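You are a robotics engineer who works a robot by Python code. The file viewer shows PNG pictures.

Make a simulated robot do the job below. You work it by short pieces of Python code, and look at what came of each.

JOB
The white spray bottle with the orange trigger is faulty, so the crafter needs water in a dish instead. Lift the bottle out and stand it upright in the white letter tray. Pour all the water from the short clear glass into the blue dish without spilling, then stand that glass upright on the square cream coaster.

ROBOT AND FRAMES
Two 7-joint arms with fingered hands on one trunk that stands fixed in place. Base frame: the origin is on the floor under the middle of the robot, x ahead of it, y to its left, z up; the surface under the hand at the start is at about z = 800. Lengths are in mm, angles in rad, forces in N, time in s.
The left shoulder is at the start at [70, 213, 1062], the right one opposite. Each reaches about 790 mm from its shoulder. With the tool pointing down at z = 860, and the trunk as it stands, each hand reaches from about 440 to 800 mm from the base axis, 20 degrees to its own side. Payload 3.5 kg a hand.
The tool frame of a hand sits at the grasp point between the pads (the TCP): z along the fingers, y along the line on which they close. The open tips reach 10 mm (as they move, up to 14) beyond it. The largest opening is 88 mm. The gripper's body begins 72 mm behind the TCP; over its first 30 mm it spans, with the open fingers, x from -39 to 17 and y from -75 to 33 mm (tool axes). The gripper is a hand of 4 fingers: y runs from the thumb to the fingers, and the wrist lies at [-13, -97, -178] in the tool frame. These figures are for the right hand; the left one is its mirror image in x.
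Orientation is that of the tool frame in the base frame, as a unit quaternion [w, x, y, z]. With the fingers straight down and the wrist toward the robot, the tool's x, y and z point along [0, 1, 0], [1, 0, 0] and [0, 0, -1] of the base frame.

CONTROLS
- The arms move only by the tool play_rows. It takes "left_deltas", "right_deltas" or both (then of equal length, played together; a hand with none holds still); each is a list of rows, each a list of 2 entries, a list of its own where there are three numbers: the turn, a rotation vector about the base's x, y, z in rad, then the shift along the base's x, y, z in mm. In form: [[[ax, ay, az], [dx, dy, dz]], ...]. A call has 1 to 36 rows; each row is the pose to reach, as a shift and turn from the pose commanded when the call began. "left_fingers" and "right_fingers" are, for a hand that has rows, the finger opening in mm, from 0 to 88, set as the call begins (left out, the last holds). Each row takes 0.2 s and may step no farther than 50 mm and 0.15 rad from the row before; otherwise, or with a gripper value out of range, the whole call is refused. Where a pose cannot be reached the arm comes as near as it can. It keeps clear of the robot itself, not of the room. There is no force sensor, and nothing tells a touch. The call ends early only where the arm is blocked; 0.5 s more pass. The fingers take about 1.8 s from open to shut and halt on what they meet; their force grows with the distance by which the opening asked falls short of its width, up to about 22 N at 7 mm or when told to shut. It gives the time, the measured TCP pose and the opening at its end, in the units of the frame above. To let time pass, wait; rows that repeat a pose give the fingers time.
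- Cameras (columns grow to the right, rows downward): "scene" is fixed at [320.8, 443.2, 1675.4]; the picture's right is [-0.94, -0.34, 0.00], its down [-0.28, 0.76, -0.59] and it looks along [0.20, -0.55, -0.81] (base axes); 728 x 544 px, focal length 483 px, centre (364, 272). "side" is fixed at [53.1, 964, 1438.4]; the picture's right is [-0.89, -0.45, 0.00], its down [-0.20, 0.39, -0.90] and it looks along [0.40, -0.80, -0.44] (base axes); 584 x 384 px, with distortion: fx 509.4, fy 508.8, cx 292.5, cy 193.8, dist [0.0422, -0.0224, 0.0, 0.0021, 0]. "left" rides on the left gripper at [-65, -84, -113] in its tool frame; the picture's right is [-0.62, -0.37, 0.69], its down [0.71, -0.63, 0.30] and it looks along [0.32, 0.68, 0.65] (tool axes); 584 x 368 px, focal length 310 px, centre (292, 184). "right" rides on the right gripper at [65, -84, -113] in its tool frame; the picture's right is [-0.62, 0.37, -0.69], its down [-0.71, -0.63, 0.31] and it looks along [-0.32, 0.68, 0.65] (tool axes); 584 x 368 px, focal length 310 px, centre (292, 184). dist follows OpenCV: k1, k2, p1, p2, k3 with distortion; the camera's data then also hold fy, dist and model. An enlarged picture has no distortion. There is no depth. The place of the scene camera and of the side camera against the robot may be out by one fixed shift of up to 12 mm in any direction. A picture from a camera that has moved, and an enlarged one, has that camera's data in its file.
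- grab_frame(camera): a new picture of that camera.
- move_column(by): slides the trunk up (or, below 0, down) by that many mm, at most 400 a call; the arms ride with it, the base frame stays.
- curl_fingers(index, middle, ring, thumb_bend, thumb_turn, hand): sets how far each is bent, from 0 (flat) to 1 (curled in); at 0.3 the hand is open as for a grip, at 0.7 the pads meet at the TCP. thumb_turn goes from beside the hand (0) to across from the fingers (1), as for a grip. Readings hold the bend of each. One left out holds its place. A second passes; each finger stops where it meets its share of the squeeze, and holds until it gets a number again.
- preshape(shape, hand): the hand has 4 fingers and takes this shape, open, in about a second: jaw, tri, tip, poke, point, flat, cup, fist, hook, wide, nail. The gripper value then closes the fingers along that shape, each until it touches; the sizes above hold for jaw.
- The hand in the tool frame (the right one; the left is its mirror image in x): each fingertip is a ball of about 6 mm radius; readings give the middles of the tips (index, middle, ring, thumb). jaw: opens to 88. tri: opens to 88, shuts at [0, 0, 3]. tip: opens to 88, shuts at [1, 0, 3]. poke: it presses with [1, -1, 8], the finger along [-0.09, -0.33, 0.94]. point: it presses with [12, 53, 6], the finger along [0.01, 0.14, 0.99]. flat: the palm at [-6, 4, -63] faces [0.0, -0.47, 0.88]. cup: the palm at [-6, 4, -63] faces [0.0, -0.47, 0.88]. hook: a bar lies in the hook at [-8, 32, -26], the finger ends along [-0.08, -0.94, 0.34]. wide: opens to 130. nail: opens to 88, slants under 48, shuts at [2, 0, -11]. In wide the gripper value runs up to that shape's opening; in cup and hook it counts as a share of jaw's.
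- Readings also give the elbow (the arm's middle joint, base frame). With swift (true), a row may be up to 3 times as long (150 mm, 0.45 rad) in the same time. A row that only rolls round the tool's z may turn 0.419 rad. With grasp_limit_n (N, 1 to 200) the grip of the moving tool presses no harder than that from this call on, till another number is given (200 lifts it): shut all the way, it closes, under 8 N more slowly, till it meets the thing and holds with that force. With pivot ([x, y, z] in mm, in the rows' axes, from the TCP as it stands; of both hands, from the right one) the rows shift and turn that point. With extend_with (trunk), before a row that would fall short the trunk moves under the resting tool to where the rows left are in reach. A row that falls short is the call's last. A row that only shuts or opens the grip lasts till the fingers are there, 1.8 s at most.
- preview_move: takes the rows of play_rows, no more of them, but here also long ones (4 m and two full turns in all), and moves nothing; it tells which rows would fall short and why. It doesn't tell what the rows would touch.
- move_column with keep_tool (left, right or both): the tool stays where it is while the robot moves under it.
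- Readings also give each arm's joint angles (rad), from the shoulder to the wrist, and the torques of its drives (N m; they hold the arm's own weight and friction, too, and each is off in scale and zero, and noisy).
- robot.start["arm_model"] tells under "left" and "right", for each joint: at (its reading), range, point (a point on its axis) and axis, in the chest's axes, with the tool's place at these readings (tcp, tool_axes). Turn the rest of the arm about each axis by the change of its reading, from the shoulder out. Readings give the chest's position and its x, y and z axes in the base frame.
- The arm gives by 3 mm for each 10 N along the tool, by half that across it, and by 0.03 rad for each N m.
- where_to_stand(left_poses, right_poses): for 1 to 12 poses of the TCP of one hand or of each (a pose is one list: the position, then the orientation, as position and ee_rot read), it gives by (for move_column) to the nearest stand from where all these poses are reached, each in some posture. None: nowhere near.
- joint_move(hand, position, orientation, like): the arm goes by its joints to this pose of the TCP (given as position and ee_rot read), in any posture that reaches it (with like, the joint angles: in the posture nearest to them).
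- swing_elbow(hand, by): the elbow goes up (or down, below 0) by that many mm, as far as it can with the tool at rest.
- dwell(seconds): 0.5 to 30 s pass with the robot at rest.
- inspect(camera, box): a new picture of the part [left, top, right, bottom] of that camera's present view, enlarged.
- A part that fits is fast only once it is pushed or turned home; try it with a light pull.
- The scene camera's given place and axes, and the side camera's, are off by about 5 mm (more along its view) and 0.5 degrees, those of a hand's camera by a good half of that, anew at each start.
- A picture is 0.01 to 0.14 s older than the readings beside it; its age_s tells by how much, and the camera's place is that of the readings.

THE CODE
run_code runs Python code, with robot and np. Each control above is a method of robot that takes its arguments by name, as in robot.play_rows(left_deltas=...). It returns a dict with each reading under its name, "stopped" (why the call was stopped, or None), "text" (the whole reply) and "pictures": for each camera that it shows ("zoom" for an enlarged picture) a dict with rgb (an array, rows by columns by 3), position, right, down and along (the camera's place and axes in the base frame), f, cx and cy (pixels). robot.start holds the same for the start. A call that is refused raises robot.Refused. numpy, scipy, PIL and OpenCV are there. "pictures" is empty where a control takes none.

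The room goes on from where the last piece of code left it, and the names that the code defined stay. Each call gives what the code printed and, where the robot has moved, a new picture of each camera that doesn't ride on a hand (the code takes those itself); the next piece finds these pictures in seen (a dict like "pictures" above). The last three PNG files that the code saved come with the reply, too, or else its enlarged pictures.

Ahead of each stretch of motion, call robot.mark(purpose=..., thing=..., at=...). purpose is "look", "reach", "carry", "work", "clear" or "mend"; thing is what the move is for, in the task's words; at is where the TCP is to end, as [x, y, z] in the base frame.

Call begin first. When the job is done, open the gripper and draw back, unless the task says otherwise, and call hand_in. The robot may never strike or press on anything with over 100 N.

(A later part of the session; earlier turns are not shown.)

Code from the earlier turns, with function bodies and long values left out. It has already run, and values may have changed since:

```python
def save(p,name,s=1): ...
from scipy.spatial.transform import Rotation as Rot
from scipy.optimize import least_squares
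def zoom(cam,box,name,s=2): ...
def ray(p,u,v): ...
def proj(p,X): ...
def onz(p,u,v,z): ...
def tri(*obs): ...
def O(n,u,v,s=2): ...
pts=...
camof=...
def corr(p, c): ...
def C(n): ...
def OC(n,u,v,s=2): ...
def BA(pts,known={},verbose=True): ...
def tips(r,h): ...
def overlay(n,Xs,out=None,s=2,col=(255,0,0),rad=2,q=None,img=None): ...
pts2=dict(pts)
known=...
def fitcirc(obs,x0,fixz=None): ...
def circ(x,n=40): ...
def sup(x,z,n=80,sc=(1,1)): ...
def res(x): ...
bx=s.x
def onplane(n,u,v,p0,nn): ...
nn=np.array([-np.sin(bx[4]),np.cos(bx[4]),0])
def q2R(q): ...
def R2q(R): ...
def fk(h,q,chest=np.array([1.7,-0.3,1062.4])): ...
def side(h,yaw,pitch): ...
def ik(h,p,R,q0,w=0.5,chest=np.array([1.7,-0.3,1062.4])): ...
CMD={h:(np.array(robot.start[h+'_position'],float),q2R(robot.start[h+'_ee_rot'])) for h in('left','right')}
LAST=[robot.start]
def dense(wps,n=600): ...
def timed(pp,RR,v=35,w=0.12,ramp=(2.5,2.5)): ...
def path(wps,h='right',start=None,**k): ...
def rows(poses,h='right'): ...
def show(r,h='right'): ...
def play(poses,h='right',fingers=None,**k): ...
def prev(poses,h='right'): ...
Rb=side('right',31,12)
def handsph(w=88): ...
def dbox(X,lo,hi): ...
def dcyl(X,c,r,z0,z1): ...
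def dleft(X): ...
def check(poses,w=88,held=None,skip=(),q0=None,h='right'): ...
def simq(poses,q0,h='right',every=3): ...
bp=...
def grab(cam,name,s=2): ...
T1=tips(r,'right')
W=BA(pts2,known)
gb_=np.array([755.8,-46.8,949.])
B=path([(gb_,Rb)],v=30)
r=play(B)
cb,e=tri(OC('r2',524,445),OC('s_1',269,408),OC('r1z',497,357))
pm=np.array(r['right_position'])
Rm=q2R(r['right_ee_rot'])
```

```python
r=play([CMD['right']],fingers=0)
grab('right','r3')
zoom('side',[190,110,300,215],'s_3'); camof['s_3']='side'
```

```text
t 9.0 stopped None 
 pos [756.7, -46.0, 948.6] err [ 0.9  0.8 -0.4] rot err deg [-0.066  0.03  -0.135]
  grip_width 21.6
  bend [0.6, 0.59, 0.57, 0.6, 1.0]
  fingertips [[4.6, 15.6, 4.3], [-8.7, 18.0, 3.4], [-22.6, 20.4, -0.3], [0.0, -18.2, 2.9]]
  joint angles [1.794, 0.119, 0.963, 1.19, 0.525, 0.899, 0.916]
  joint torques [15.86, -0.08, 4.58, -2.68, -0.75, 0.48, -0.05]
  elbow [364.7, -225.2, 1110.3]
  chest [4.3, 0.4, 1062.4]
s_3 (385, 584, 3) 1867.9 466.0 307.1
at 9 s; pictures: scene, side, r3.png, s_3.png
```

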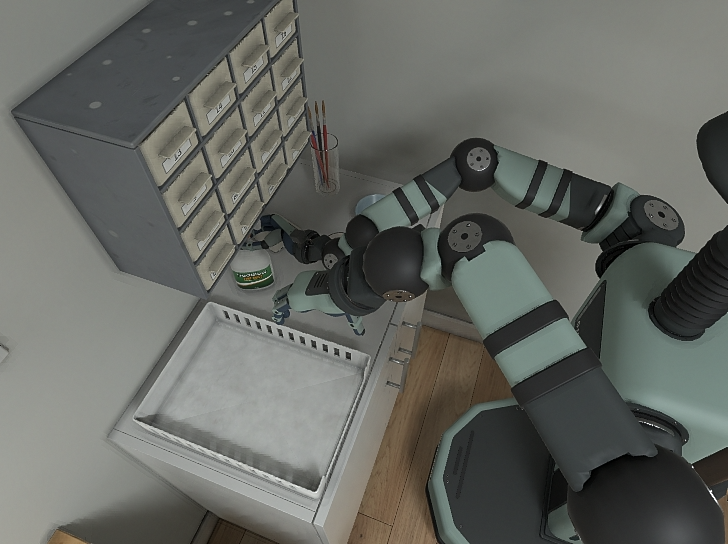

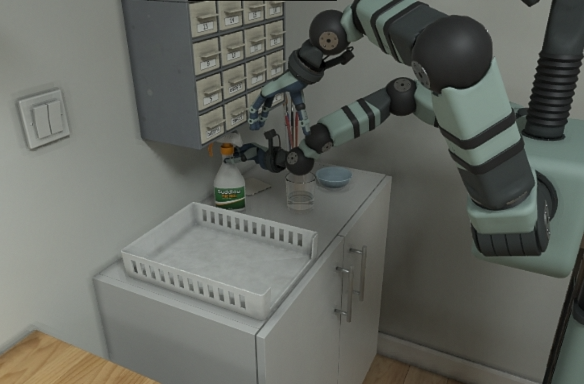

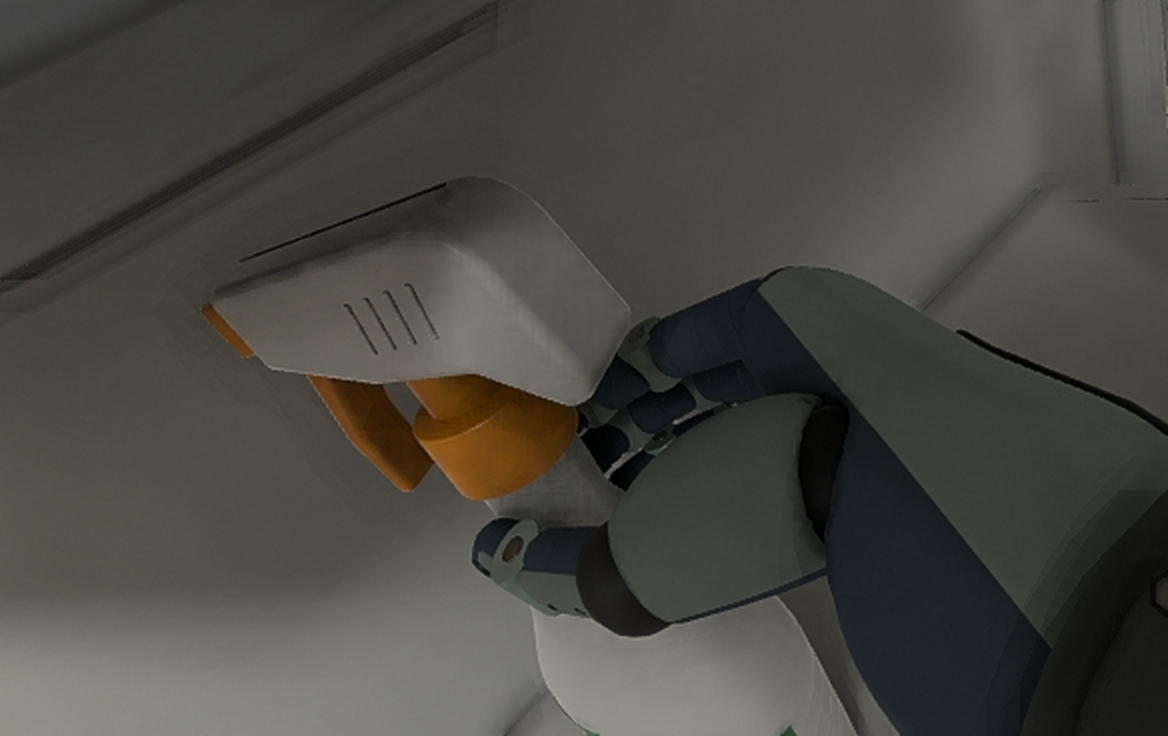

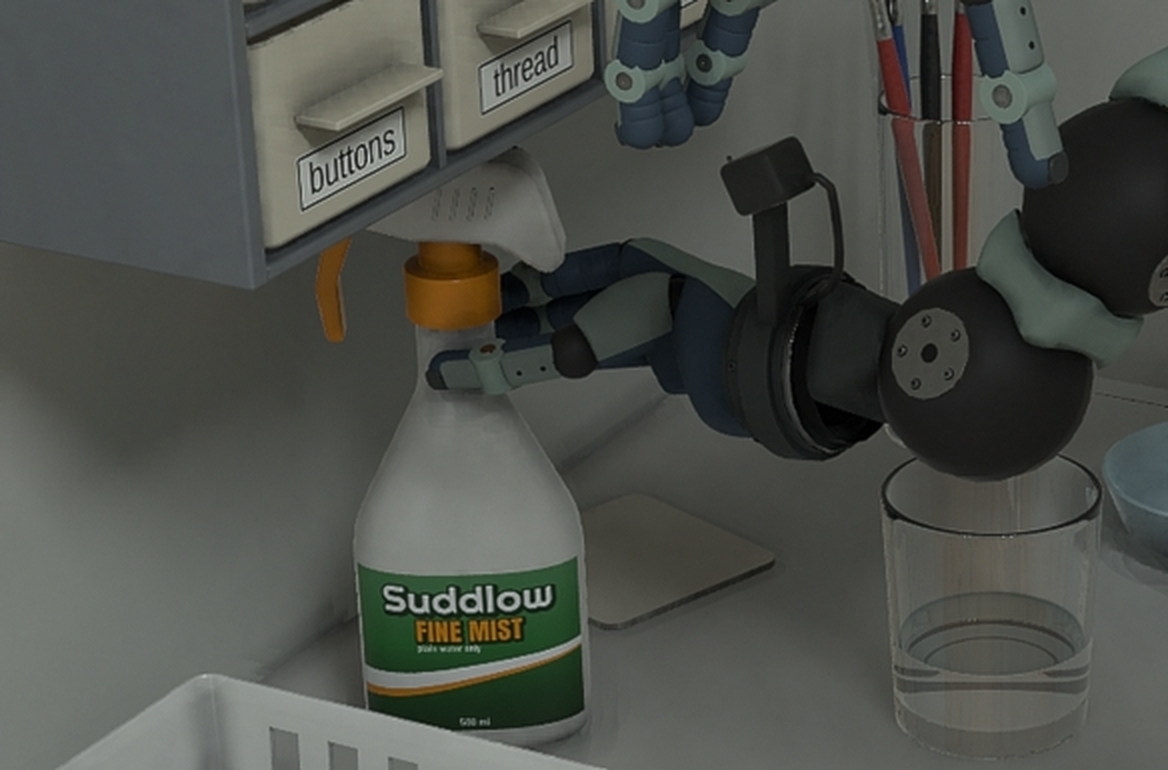

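```python
HB=np.c_[(bp+[-0.5,2.5,1.5]-gb_)@Rb,np.zeros(len(bp))]
place=np.array([605,170,952.])
robot.mark(purpose='carry',thing='white spray bottle',at=place.tolist())
C1=[(gb_+[0,0,4],Rb),(gb_+[-2,0,10],Rb)]+path([(np.array([680,-32,960.]),side('right',41,12)),(np.array([608,-14,964.]),side('right',55,12))],start=(gb_+[-2,0,10],Rb),v=28,ramp=(2,2.5))
check(C1,24,HB); prev(C1)
r=play(C1)
grab('right','r4')
zoom('side',[220,110,350,235],'s_4'); camof['s_4']='side'
```

```text
{('hand', 'cab'): (42.8, 1, 18), ('hand', 'glass'): (40.7, 0, 15), ('held', 'cab'): (12.0, 5, 76), ('held', 'counter'): (5.0, 0, 0), ('held', 'wall'): (34.8, 0, 78), ('held', 'glass'): (43.1, 7, 13), ('held', 'traywall'): (35.5, 9, 2)}
10 every row is in reach
right fingertips at the last pose, as now bent (base frame): [[624.0, -19.0, 968.0], [623.0, -23.0, 954.0], [621.0, -29.0, 941.0], [595.0, -1.0, 963.0]]
t 11.4 stopped None 
 pos [607.5, -13.9, 962.9] err [-0.5  0.1 -1.1] rot err deg [-0.023  0.063 -0.125]
  grip_width 18.1
  bend [0.62, 0.6, 0.59, 0.61, 1.0]
  fingertips [[5.5, 15.0, 3.4], [-10.0, 17.1, 3.3], [-23.3, 18.5, -0.3], [-0.5, -17.9, 2.8]]
  joint angles [2.162, 0.288, 0.595, 1.958, -0.042, 1.004, 0.754]
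  joint torques [15.93, 1.25, 5.62, -3.66, -1.52, 1.21, 0.11]
  elbow [322.5, -278.5, 1204.1]
  chest [4.2, 0.6, 1062.8]
s_4 (385, 584, 3) 1569.0 315.0 258.0
at 11 s; pictures: scene, side, r4.png, s_4.png
```

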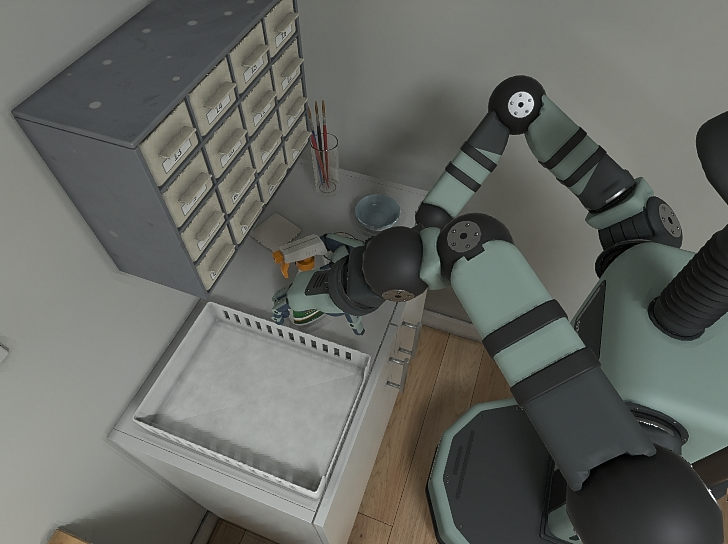

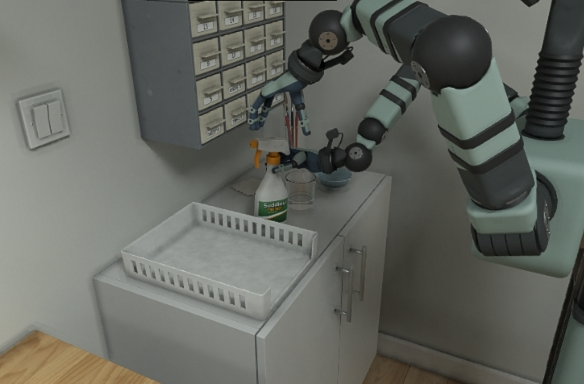

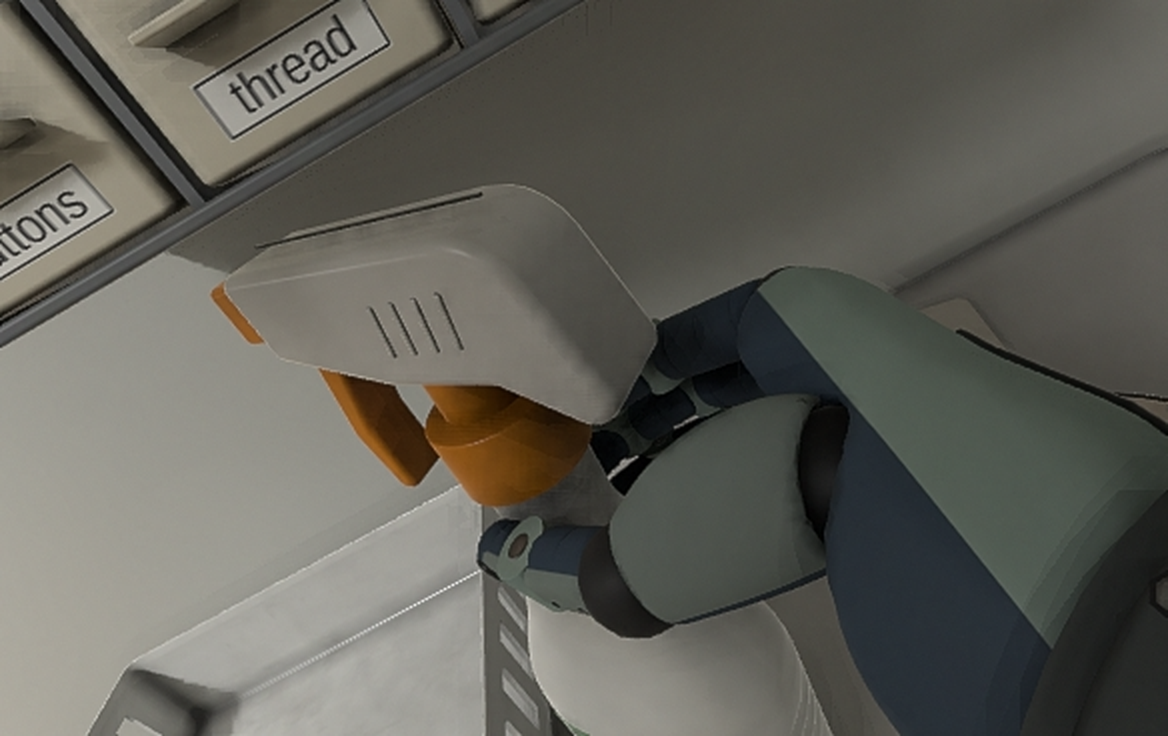

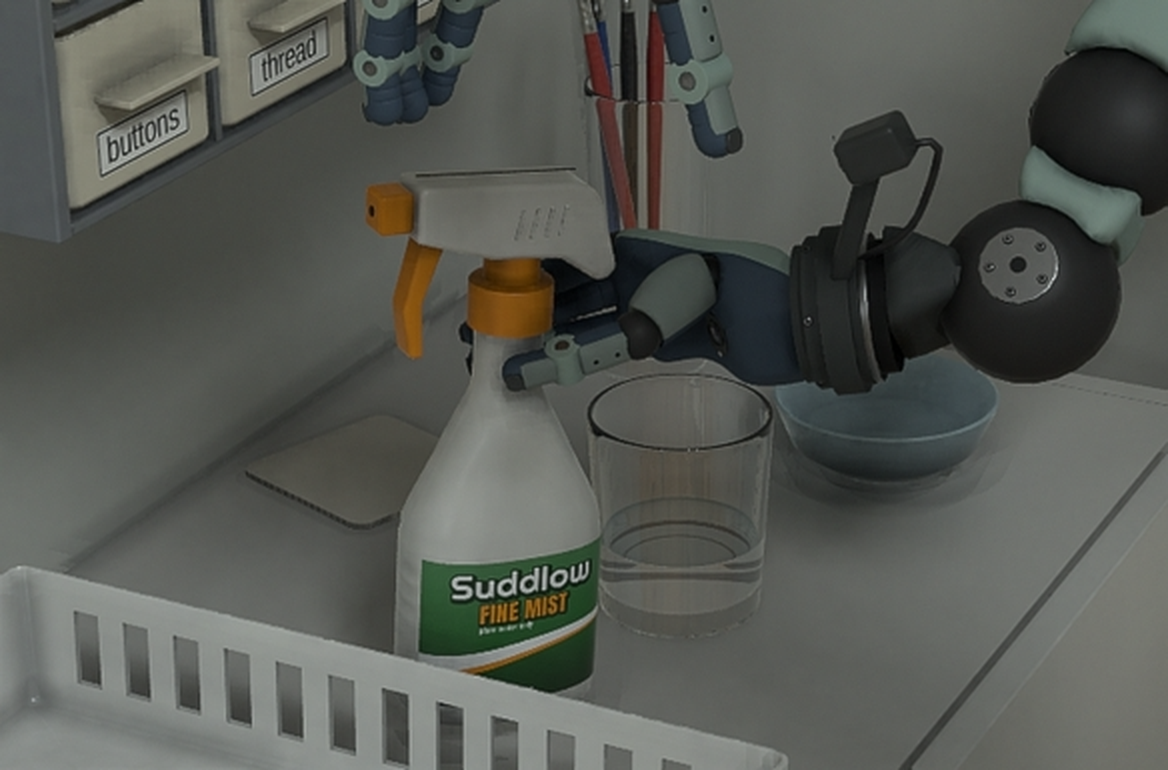

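```python
M={}
M['v4b']=tri(OC('r2',443,332),OC('s_1',313,285),OC('r1z',342,257))
M['v4t']=tri(OC('r2',415,277),OC('s_1',319,245),OC('r1z',299,208))
M['v1b']=tri(OC('r2',381,347),OC('s_1',243,288),OC('r1z',294,261))
M['gb']=tri(OC('r2',453,179),OC('r1z',334,105))
M['gf']=tri(OC('r2',248,256),OC('r1z',166,136))
M['trig']=tri(OC('r2',411,487),OC('s_1',113,445),OC('l_a',172,17))
M['S']=tri(OC('s_2',391,598),OC('c_bot',540,771),OC('l_a',361,281))
M['M']=tri(OC('s_bot',510,584),OC('c_bot',676,792),OC('l_a',479,302))
M['ltr']=(W['label_tr'],0);M['lbr']=(W['label_br'],0)
M['ltl']=(onz(*OC('s_2',357,566),873.0),0)
for k,v in M.items(): print(k,v)
zoom('scene',[255,220,365,340],'c_4'); camof['c_4']='scene'
zoom('side',[240,130,310,228],'s_4z'); camof['s_4z']='side'
```

```text
v4b (array([ 737.707,  -43.265, 1001.538]), [0.3, 0.1, 0.2])
v4t (array([ 735.839,  -44.38 , 1012.738]), [0.5, 0.4, 0.1])
v1b (array([ 753.449,  -34.084, 1001.53 ]), [0.5, 0.5, 0.0])
gb (array([ 734.365,  -59.067, 1023.314]), [0.1, 0.1])
gf (array([ 791.173,  -25.892, 1026.597]), [0.2, 0.2])
trig (array([788.839, -20.501, 955.919]), [0.2, 0.3, 0.3])
S (array([768.102, -14.622, 862.069]), [0.7, 0.5, 0.2])
M (array([741.46 , -27.118, 850.004]), [0.2, 0.2, 0.5])
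ltr (array([715.802, -55.161, 873.037]), 0)
lbr (array([716.323, -55.145, 810.877]), 0)
ltl (array([781.232, -12.702, 873.   ]), 0)
c_4 (544, 728, 3) 2190.3 608.8 235.7
s_4z (385, 584, 3) 1999.5 360.6 250.6
at 11 s; pictures: c_4.png, s_4z.png
```

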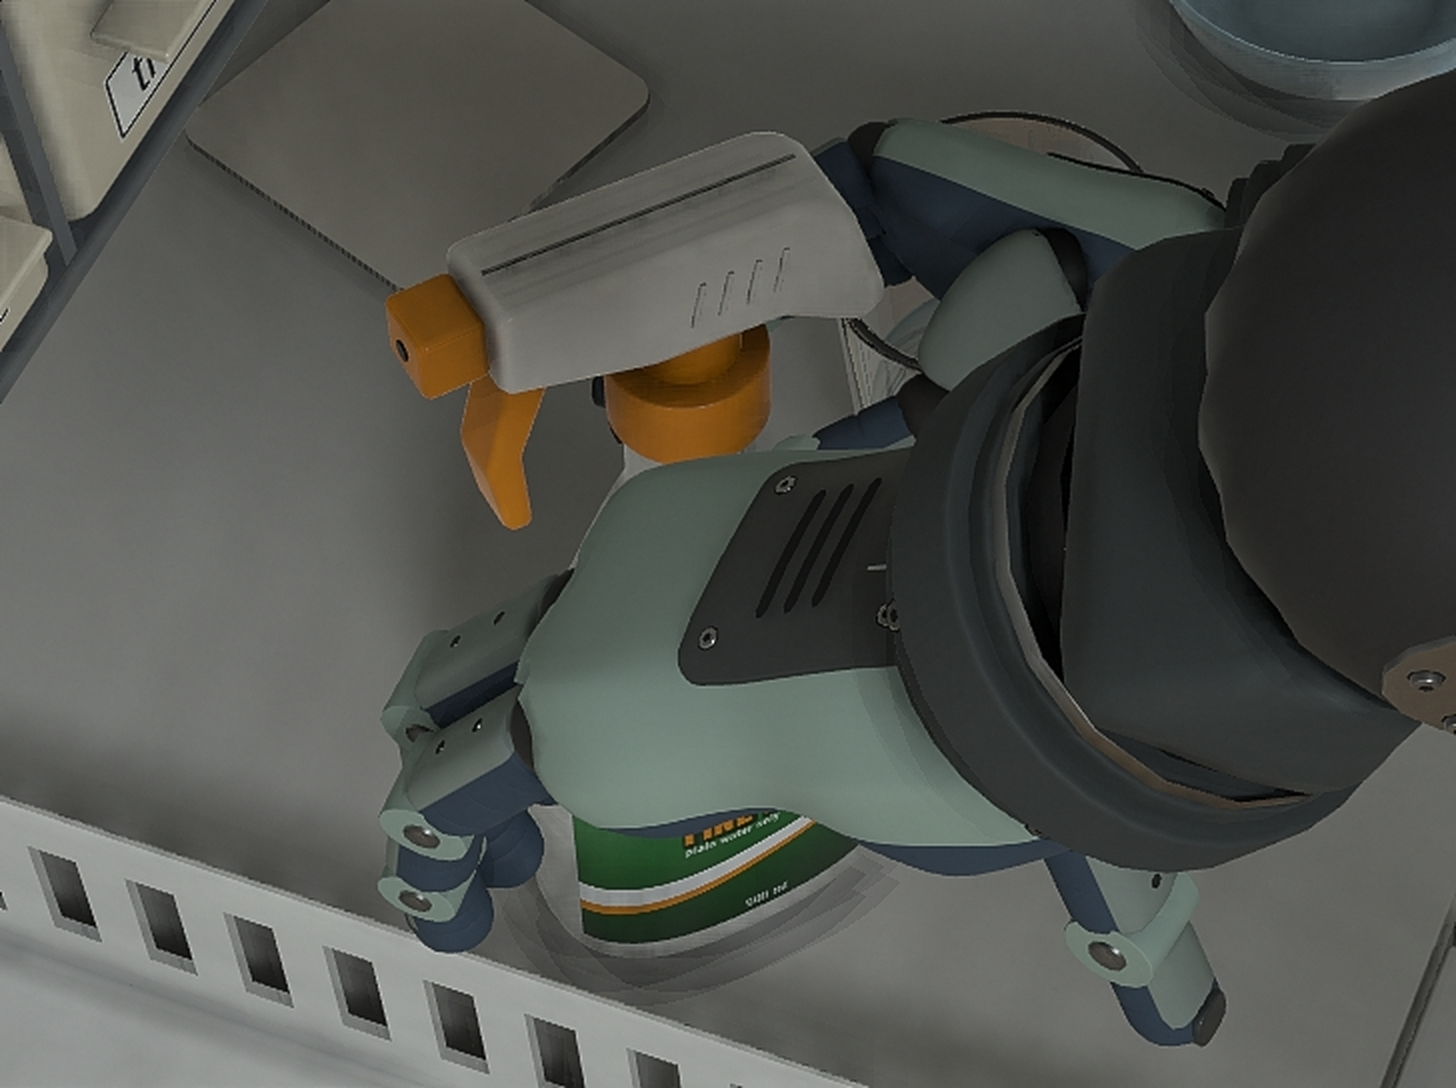

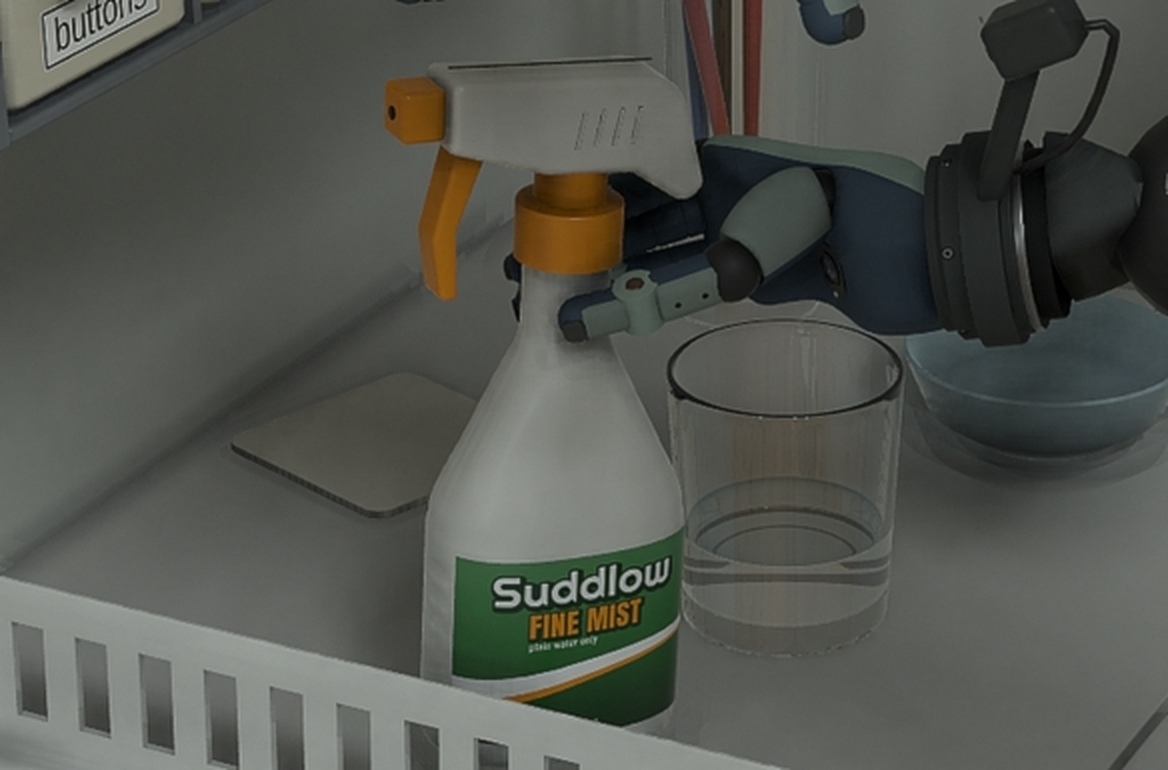

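```python
M={k:np.array(v[0]) for k,v in M.items()}
M['lbl']=np.array([M['ltl'][0],M['ltl'][1],810.9])
B0=np.array([756.2,-46.9,799.3])  # base centre at the start
def fitb(obs,R0,t0):
    def res(x):
        R=Rot.from_rotvec(x[:3]).as_matrix()@R0; r=[]
        for k,n,u,v in obs:
            q,uu,vv=OC(n,u,v); X=R@(M[k]-B0)+x[3:]
            r+=list((proj(q,X)[0]-[uu,vv])*np.linalg.norm(X-q['position'])/q['f'])
        return np.array(r)
    s=least_squares(res,np.r_[0,0,0,t0],loss='soft_l1'); R=Rot.from_rotvec(s.x[:3]).as_matrix()@R0
    print('res',np.round(s.fun,1)); print('base',s.x[3:],'up',R[:,2],'tilt',np.degrees(np.arccos(R[2,2])))
    return R,s.x[3:]
obs4=[('v4b','r4',462,349),('v4t','r4',437,293),('v1b','r4',395,357),('gb','r4',483,194),('gf','r4',257,247),('trig','r4',411,486),
('v4b','s_4z',633,142),('v1b','s_4z',577,148),('gb','s_4z',651,59),('gf','s_4z',447,66),('trig','s_4z',443,298),('ltl','s_4z',456,556),('S','s_4z',508,594),('M','s_4z',594,619),
('v4b','c_4',776,290),('v1b','c_4',693,327),('gb','c_4',795,156),('gf','c_4',482,272),('trig','c_4',516,527),('lbl','c_4',584,935)]
R4,t4=fitb(obs4,Rot.from_euler('z',24,degrees=True).as_matrix(),np.array([608,-14,812]))
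pm=np.array(r['right_position']);Rm=q2R(r['right_ee_rot'])
print('up in tool',R4[:,2]@Rm,'orig',np.array([0,0,1])@Rb)
print('neck in tool',(t4+R4[:,2]*149-pm)@Rm)
print('lowest',((sup(bx,799.3,40)+[-.1,2.2,0]-B0)@R4.T+t4)[:,2].min())
```

```text
res [-0.  -0.3  0.1  0.3  0.2 -0.3 -0.5  0.1  0.2  0.3  0.7 -1.3 -0.4 -0.1 -0.3 -0.1  0.1 -0.8  0.5  0.   1.  -0.3  0.9  1.1 -2.2 -0.5 -1.4 -0.7  0.   0.5 -0.
  0.3 -0.2  0.2  0.3  0.6  0.2 -0.4  0.7  1.1]
base [614.344  -7.537 811.978] up [-0.05  -0.043  0.998] tilt 3.7745390221924215
up in tool [ 0.962 -0.017 -0.271] orig [ 0.978  0.    -0.208]
neck in tool [-2.272 -0.475  0.112]
lowest 809.2695401144725
at 11 s; pictures: none, as the robot has not moved
```

```python
from scipy.ndimage import gaussian_filter, map_coordinates
def samp(n,X):
    q=C(n); uv=proj(q,X); g=q['rgb'].astype(float).mean(2); return map_coordinates(g,[uv[:,1],uv[:,0]],order=1)
xs,ys=np.meshgrid(np.arange(520,740,1.),np.arange(105,215,1.))
for z in np.arange(794,812,1.5):
    X=np.c_[xs.ravel(),ys.ravel(),np.full(xs.size,z)]
    I=[samp(n,X).reshape(xs.shape) for n in('c_tray','s_tray','l0')]
    I=[gaussian_filter(a,1.5)-gaussian_filter(a,8) for a in I]
    print(z,[round(np.corrcoef(I[a].ravel(),I[b].ravel())[0,1],3) for a,b in((0,1),(0,2),(1,2))])
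Rp=side('right',68,15.8)
C2=path([(np.array([603,-6,1022.]),side('right',60,15)),(np.array([602,30,1036.]),side('right',63,15.8)),(np.array([602,112,1035.]),side('right',67,15.8)),(np.array([605,160,1005.]),Rp),(np.array([605,170,966.]),Rp)],v=28,ramp=(3,3))
HB=np.c_[((bp+[-0.1,2.2,1.3]-B0)@R4.T+t4-pm)@Rm,np.zeros(len(bp))]
check(C2,24,HB); prev(C2); q=simq(C2,r['right_joint angles'])
```

```text
794.0 [np.float64(0.08), np.float64(0.468), np.float64(-0.113)]
795.5 [np.float64(0.23), np.float64(0.556), np.float64(-0.026)]
797.0 [np.float64(0.428), np.float64(0.644), np.float64(0.138)]
798.5 [np.float64(0.651), np.float64(0.727), np.float64(0.38)]
800.0 [np.float64(0.853), np.float64(0.801), np.float64(0.649)]
801.5 [np.float64(0.966), np.float64(0.862), np.float64(0.845)]
803.0 [np.float64(0.944), np.float64(0.905), np.float64(0.864)]
804.5 [np.float64(0.798), np.float64(0.926), np.float64(0.697)]
806.0 [np.float64(0.589), np.float64(0.922), np.float64(0.444)]
807.5 [np.float64(0.376), np.float64(0.894), np.float64(0.209)]
809.0 [np.float64(0.197), np.float64(0.843), np.float64(0.043)]
810.5 [np.float64(0.071), np.float64(0.773), np.float64(-0.044)]
{('hand', 'cab'): (52.8, 7, 4), ('hand', 'glass'): (52.9, 0, 9), ('hand', 'left'): (39.4, 10, 18), ('held', 'cab'): (28.4, 2, 78), ('held', 'counter'): (15.9, 13, 5), ('held', 'glass'): (47.6, 0, 62), ('held', 'traywall'): (21.5, 4, 2), ('held', 'left'): (53.8, 8, 77)}
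14 every row is in reach
right fingertips at the last pose, as now bent (base frame): [[620.0, 169.0, 970.0], [621.0, 164.0, 955.0], [620.0, 158.0, 944.0], [589.0, 180.0, 964.0]]
0 [ 2.16  0.29  0.59  1.94 -0.05  0.97  0.75] 0.0 [ 321. -281. 1204.]
3 [2.32 0.34 0.65 1.95 0.07 0.75 0.78] 0.0 [ 292. -293. 1241.]
6 [2.29 0.18 0.77 1.82 0.17 0.68 0.87] 0.0 [ 304. -245. 1241.]
9 [ 2.19 -0.01  0.85  1.63  0.24  0.66  0.92] 0.0 [ 320. -189. 1220.]
12 [ 2.07 -0.11  0.81  1.54  0.19  0.73  0.91] 0.0 [ 334. -160. 1185.]
13 [ 2.06 -0.11  0.8   1.54  0.19  0.73  0.9 ] 0.0 [ 335. -159. 1182.]
at 11 s; pictures: scene, side
```

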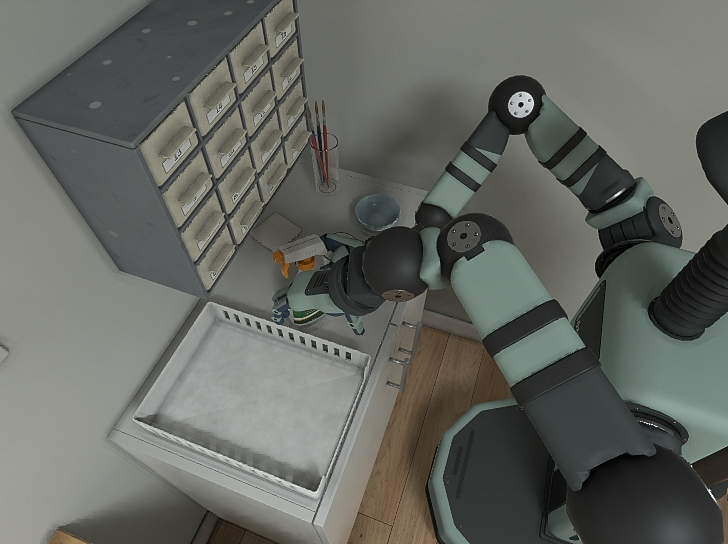

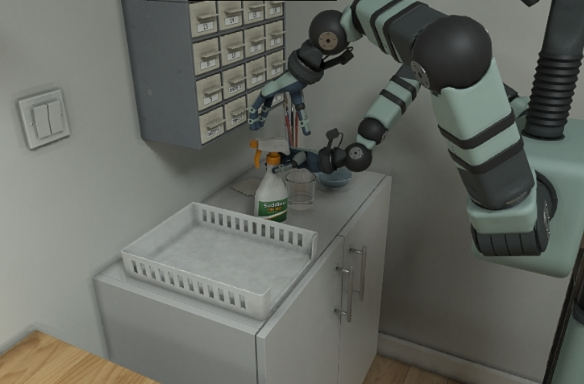

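```python
r=play(C2)
grab('right','r5')
zoom('side',[195,150,295,275],'s_5'); camof['s_5']='side'
zoom('scene',[220,275,330,405],'c_5'); camof['c_5']='scene'
```

```text
t 15.2 stopped None 
 pos [604.5, 169.9, 965.5] err [-0.5 -0.1 -0.5] rot err deg [-0.019 -0.022 -0.003]
  grip_width 17.7
  bend [0.61, 0.6, 0.59, 0.6, 1.0]
  fingertips [[3.7, 14.6, 4.4], [-10.0, 17.1, 3.3], [-23.3, 18.5, -0.3], [-1.4, -16.3, 2.2]]
  joint angles [2.066, -0.099, 0.82, 1.562, 0.202, 0.75, 0.897]
  joint torques [16.56, 4.39, 5.7, -4.77, -1.24, 1.42, 0.17]
  elbow [339.4, -161.1, 1183.9]
  chest [4.9, 1.6, 1061.6]
s_5 (385, 584, 3) 1568.0 438.1 134.9
c_5 (544, 728, 3) 2021.8 736.4 -12.6
at 15 s; pictures: scene, side, r5.png, s_5.png, c_5.png
```

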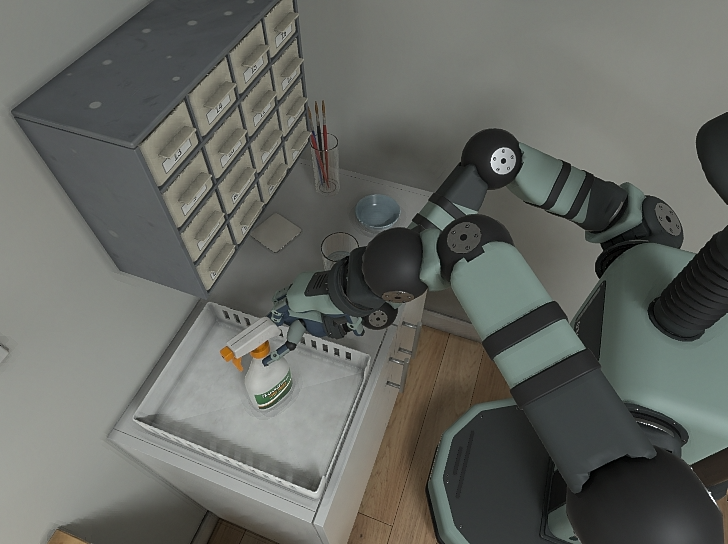

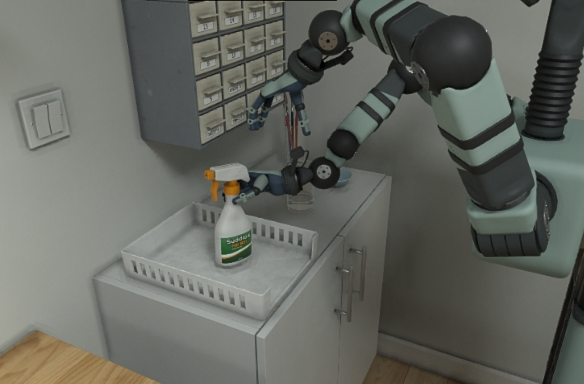

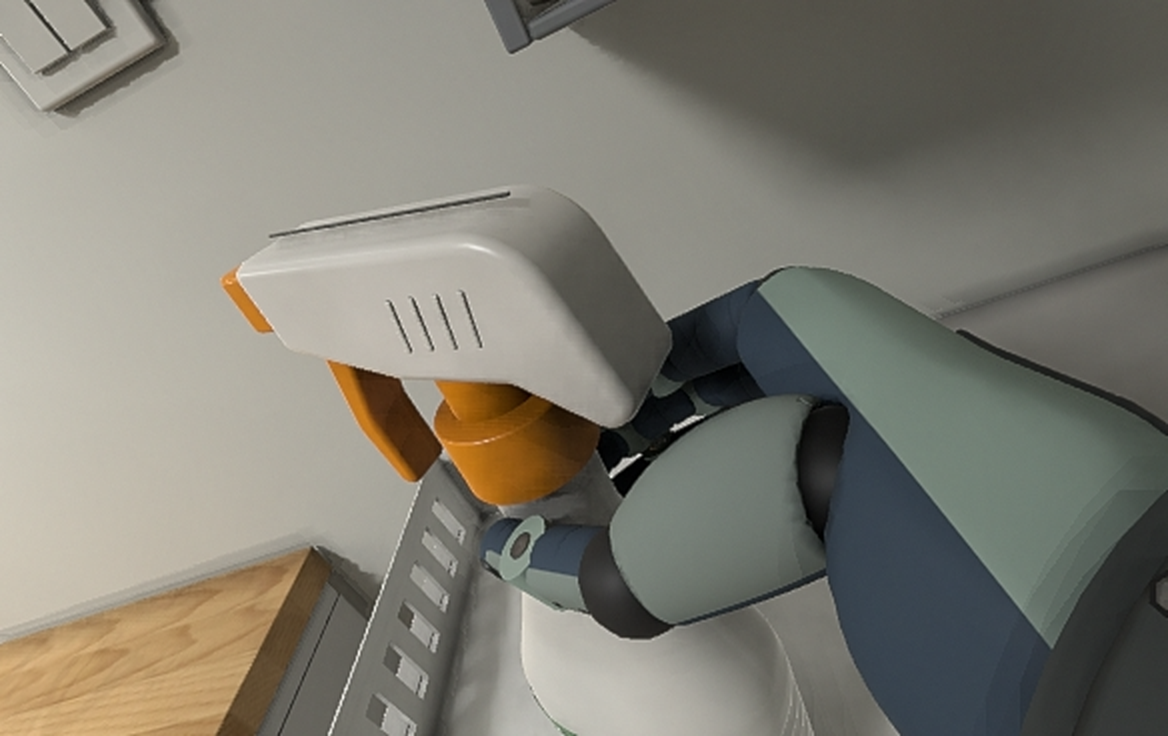

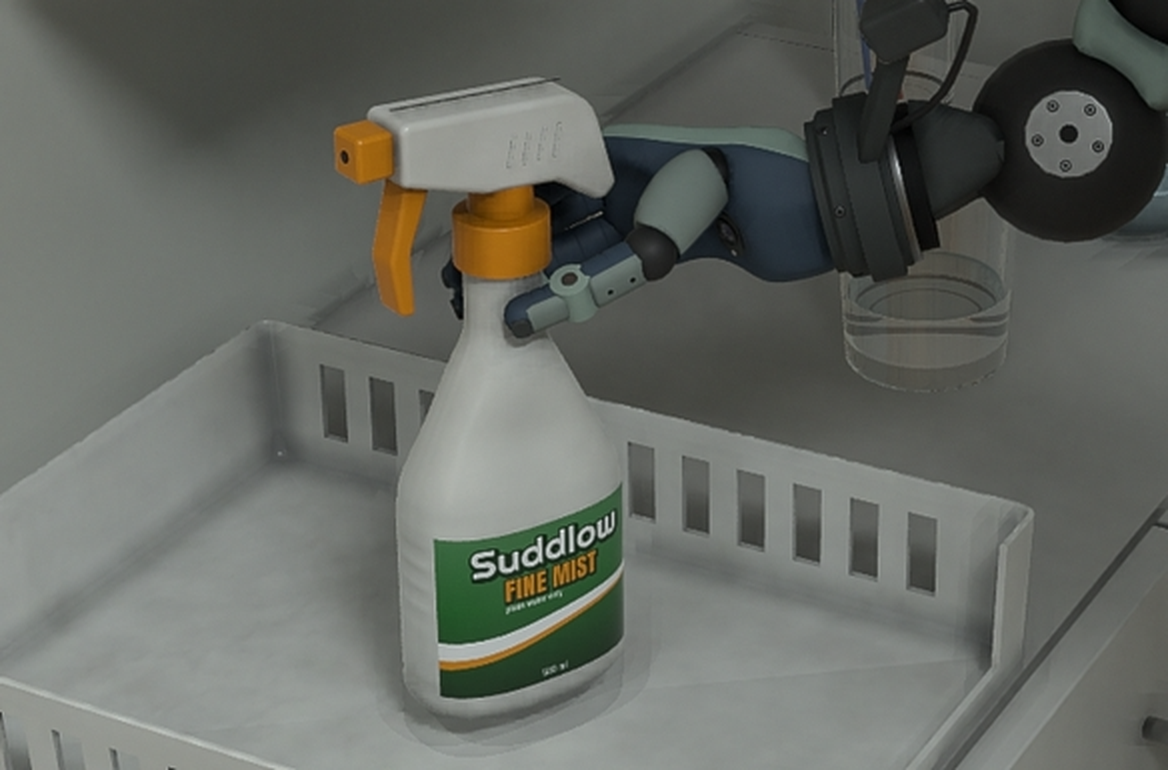

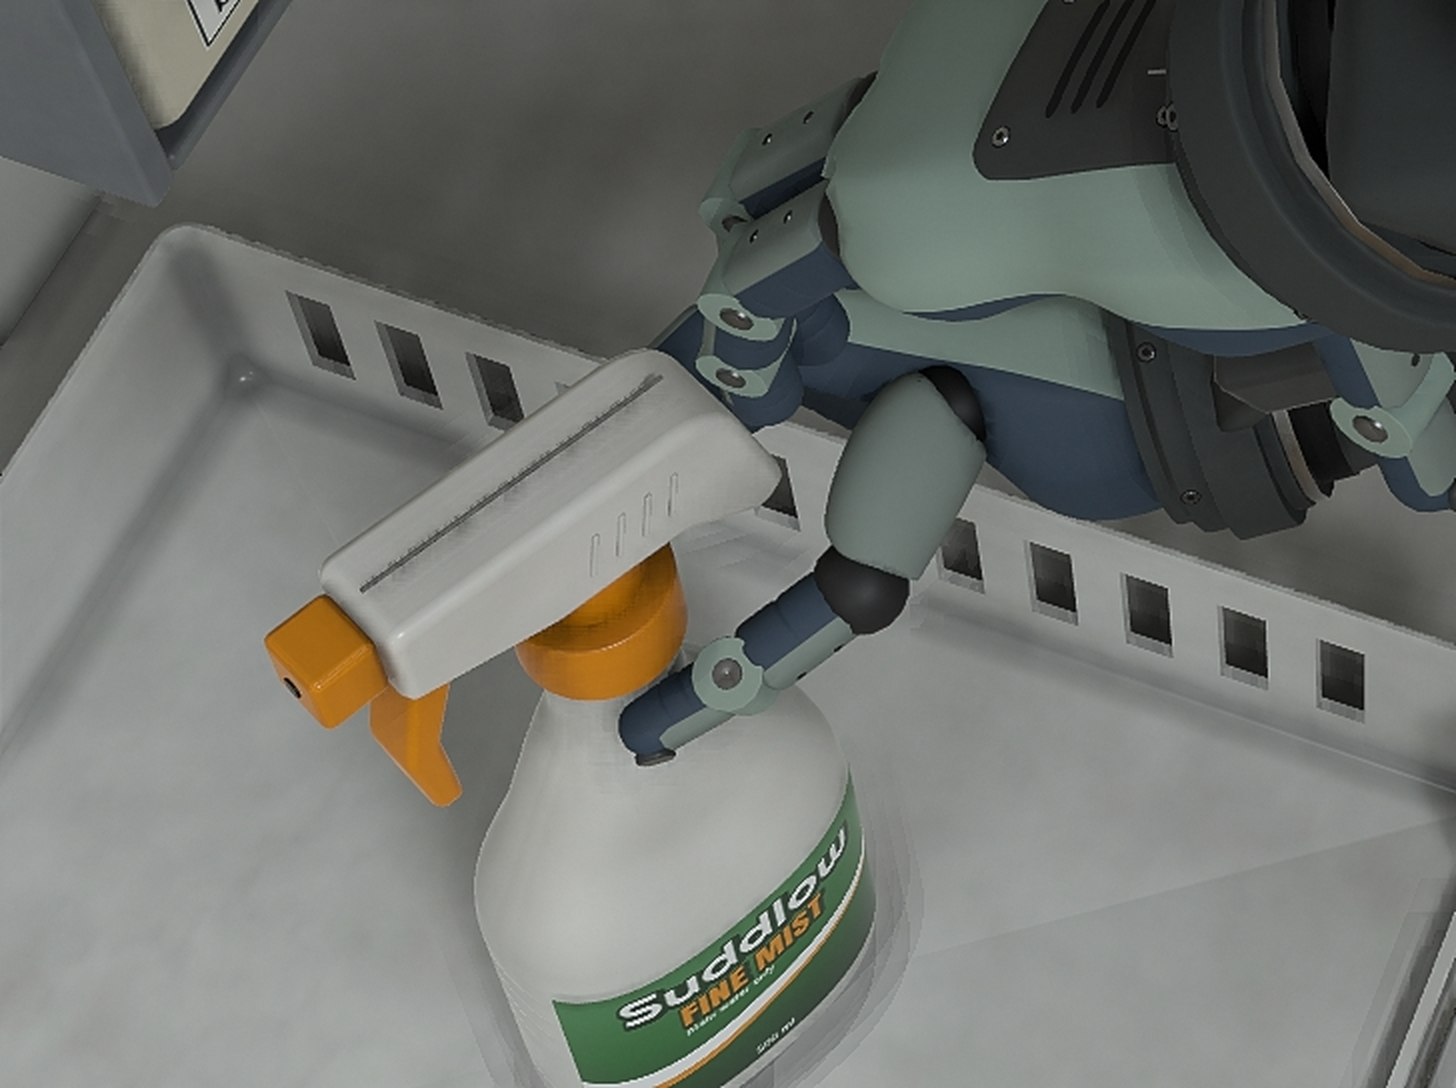

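```python
obs5=[('v4b','r5',481,347),('v4t','r5',462,291),('v1b','r5',410,351),('gb','r5',510,193),('gf','r5',271,236),('trig','r5',413,481),
('v4b','s_5',555,157),('v1b','s_5',508,168),('gb','s_5',560,79),('gf','s_5',390,108),('trig','s_5',404,313),('ltl','s_5',435,540),('lbl','s_5',440,696),('S','s_5',485,566),('M','s_5',558,577),
('v4b','c_5',671,515),('v1b','c_5',593,576),('gb','c_5',660,375),('gf','c_5',362,590),('trig','c_5',447,803),('ltl','c_5',553,1001),('S','c_5',640,1010)]
R5,t5=fitb(obs5,Rot.from_euler('z',37,degrees=True).as_matrix(),np.array([605,170,815]))
pm=np.array(r['right_position']);Rm=q2R(r['right_ee_rot'])
print('up in tool',R5[:,2]@Rm); print('neck in tool',(t5+R5[:,2]*149-pm)@Rm)
print('lowest',((sup(bx,799.3,40)+[-.1,2.2,0]-B0)@R5.T+t5)[:,2].min())
```

```text
res [-0.3  0.3 -0.4  0.7  0.1  0.5 -0.4  0.8  0.3  0.7  0.  -0.4 -0.4 -0.9 -0.1 -0.5 -0.1 -0.8  0.1  0.1  0.6 -0.   0.9  0.8  1.1  0.9 -2.8 -0.2 -1.7 -1.1 -0.
 -0.4 -0.1 -0.5  0.3  0.1  0.  -0.3  0.1 -1.1  1.2  1.8 -2.4 -0.4]
base [606.131 175.616 812.743] up [-0.008 -0.045  0.999] tilt 2.6147722747518154
up in tool [ 0.949  0.01  -0.315]
neck in tool [-3.967  0.776  0.354]
lowest 810.8677192224719
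at 15 s; pictures: none, as the robot has not moved
```

```python
Rp2=side('right',68,16.5)
D=[(np.array([605,170,962.]),side('right',68,16.2)),(np.array([605,170.3,958.]),Rp2),(np.array([605.3,172,955.8]),Rp2),(np.array([605.6,173.8,954.5]),Rp2)]
r=play(D)
grab('right','r6')
zoom('side',[195,150,295,275],'s_6'); camof['s_6']='side'
```

```text
t 16.5 stopped None 
 pos [605.3, 174.4, 956.2] err [-0.3  0.6  1.7] rot err deg [-0.052  0.112 -0.201]
  grip_width 17.7
  bend [0.61, 0.6, 0.59, 0.6, 1.0]
  fingertips [[4.1, 15.4, 3.0], [-10.0, 17.1, 3.3], [-22.2, 18.7, 0.2], [-1.4, -16.3, 2.2]]
  joint angles [2.046, -0.119, 0.817, 1.538, 0.209, 0.749, 0.894]
  joint torques [15.01, 3.99, 4.84, -4.24, -0.86, 0.92, 0.16]
  elbow [339.7, -156.0, 1176.2]
  chest [4.5, 1.6, 1061.6]
s_6 (385, 584, 3) 1568.0 438.1 134.9
at 16 s; pictures: scene, side, r6.png, s_6.png
```

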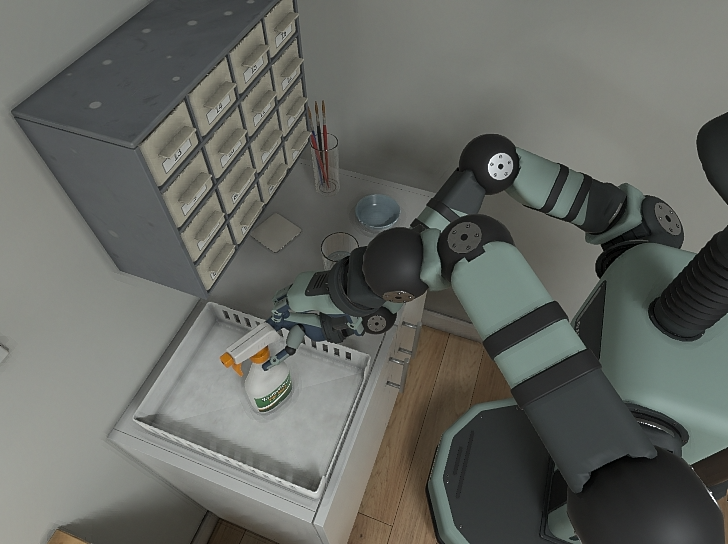

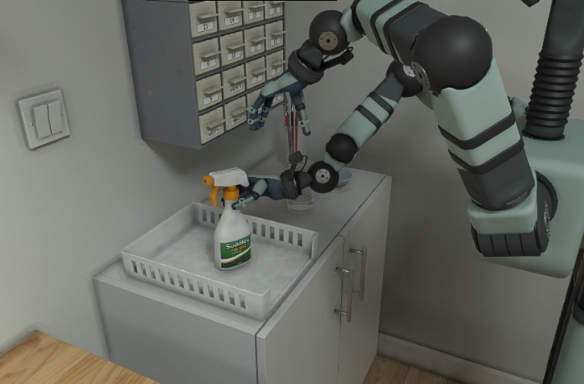

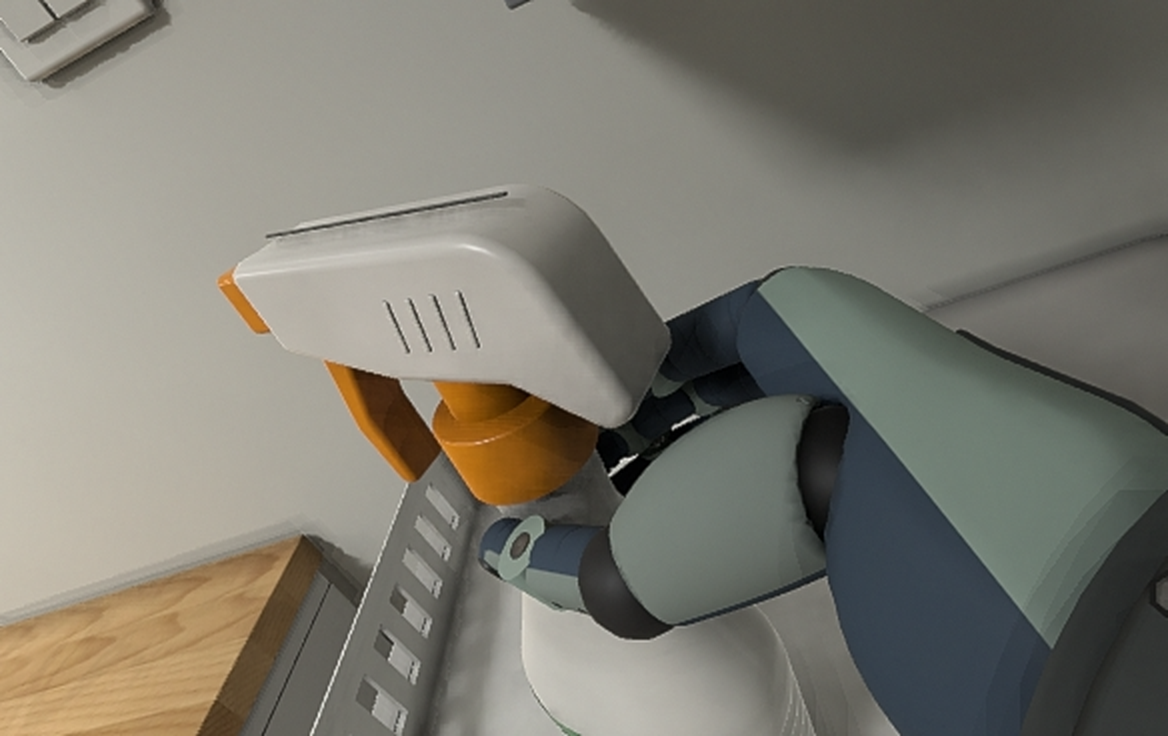

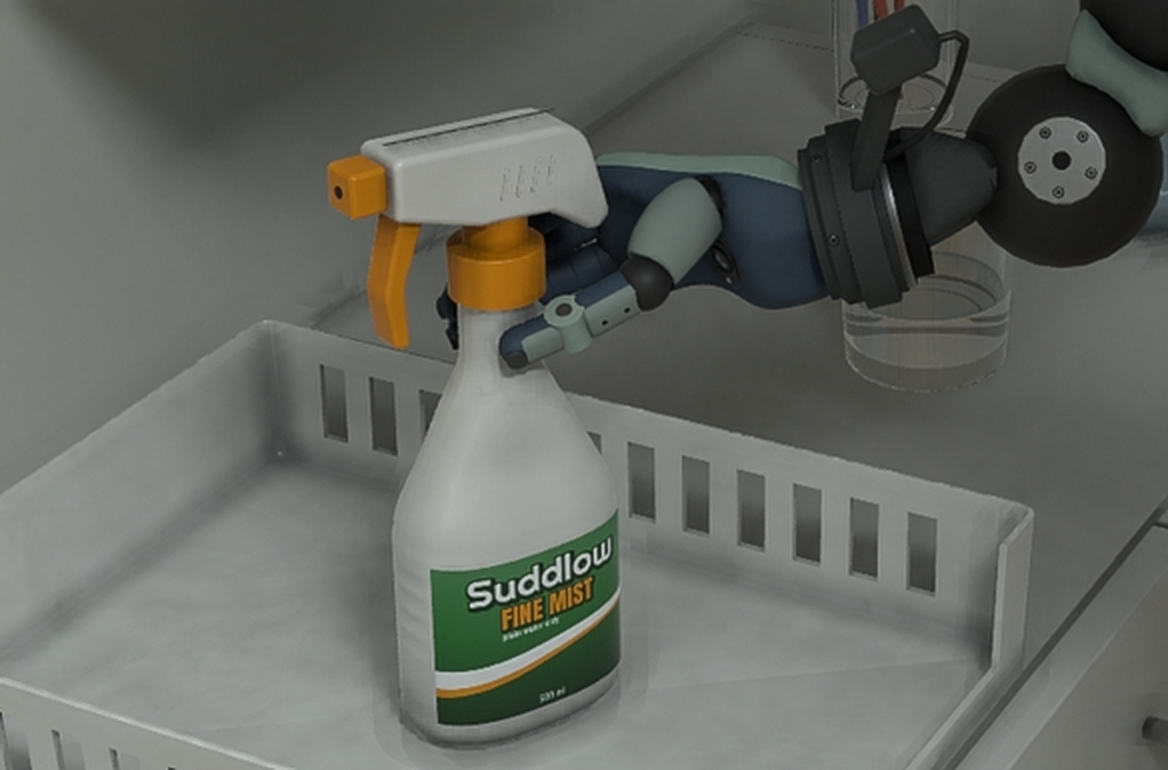

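```python
robot.mark(purpose='clear',thing='white spray bottle',at=[578,105,965])
r=robot.preshape(shape='wide',hand='right'); LAST[0]=r; show(r)
zoom('side',[195,150,295,275],'s_7'); camof['s_7']='side'
grab('right','r7')
gl,e=fitcirc({'r_a':[(250,321),(444,475),(320,575),(121,420),(160,510),(380,366),(160,348),(410,541)],
 's_glass':[(163,402),(420,400),(292,348),(292,454)],
 'c_glass':[(443,738),(600,605),(560,853),(755,700),(490,640)],'r1':[(787,720),(800,680),(836,636)]},[580,-150,890,40]); print('glass rim',gl,e)
di,e=fitcirc({'r_b':[(197,485),(570,475),(385,292),(378,673)],
 's_glass':[(422,378),(734,382),(578,314),(578,443)],
 'c_glass':[(730,425),(1108,428),(915,288),(918,567)]},[570,-320,835,50]); print('dish rim',di,e)
gbs,e=fitcirc({'r_a':[(98,545),(230,656),(140,625),(300,640)],'s_glass':[(290,716),(180,672),(402,668),(220,702),(360,704)]},[580,-150,800,35]); print('glass base',gbs,e)
zoom('side',[330,270,530,384],'s_wall'); camof['s_wall']='side'
```

```text
t 17.4 stopped None 
 pos [605.8, 174.6, 955.0] err [0.2 0.8 0.5] rot err deg [-0.212  0.226 -0.048]
  grip_width 126.8
  bend [0.15, 0.16, 0.15, 0.0, 1.0]
  fingertips [[5.6, 69.5, -11.3], [-9.1, 68.7, -10.7], [-23.1, 67.6, -11.5], [0.0, -67.7, -8.4]]
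  joint angles [2.042, -0.12, 0.815, 1.536, 0.209, 0.747, 0.894]
  joint torques [13.15, 3.45, 4.15, -3.59, -0.49, 0.55, -0.03]
  elbow [336.8, -155.9, 1173.8]
  chest [3.0, 2.3, 1062.1]
s_7 (385, 584, 3) 1568.0 438.1 134.9
glass rim [ 589.643 -135.255  891.745   39.734] [ 0.1 -0.2  0.6 -0.   0.7 -0.  -0.4 -0.9 -0.1 -0.2  0.2 -0.1  0.1  0.6  0.4 -0.6  1.1 -0.2 -0.2 -0.4]
dish rim [ 565.436 -311.836  834.603   53.824] [ 0.1 -0.2  0.2  0.1 -0.3 -0.2  0.3  0.6 -0.  -0.2  0.3 -0.2]
glass base [ 589.483 -134.833  800.598   34.973] [-0.5  0.1  0.1 -0.5  0.2  0.4  0.5 -0.4 -0. ]
s_wall (385, 584, 3) 1505.2 -109.8 -184.8
at 18 s; pictures: scene, side, s_7.png, r7.png, s_wall.png
```

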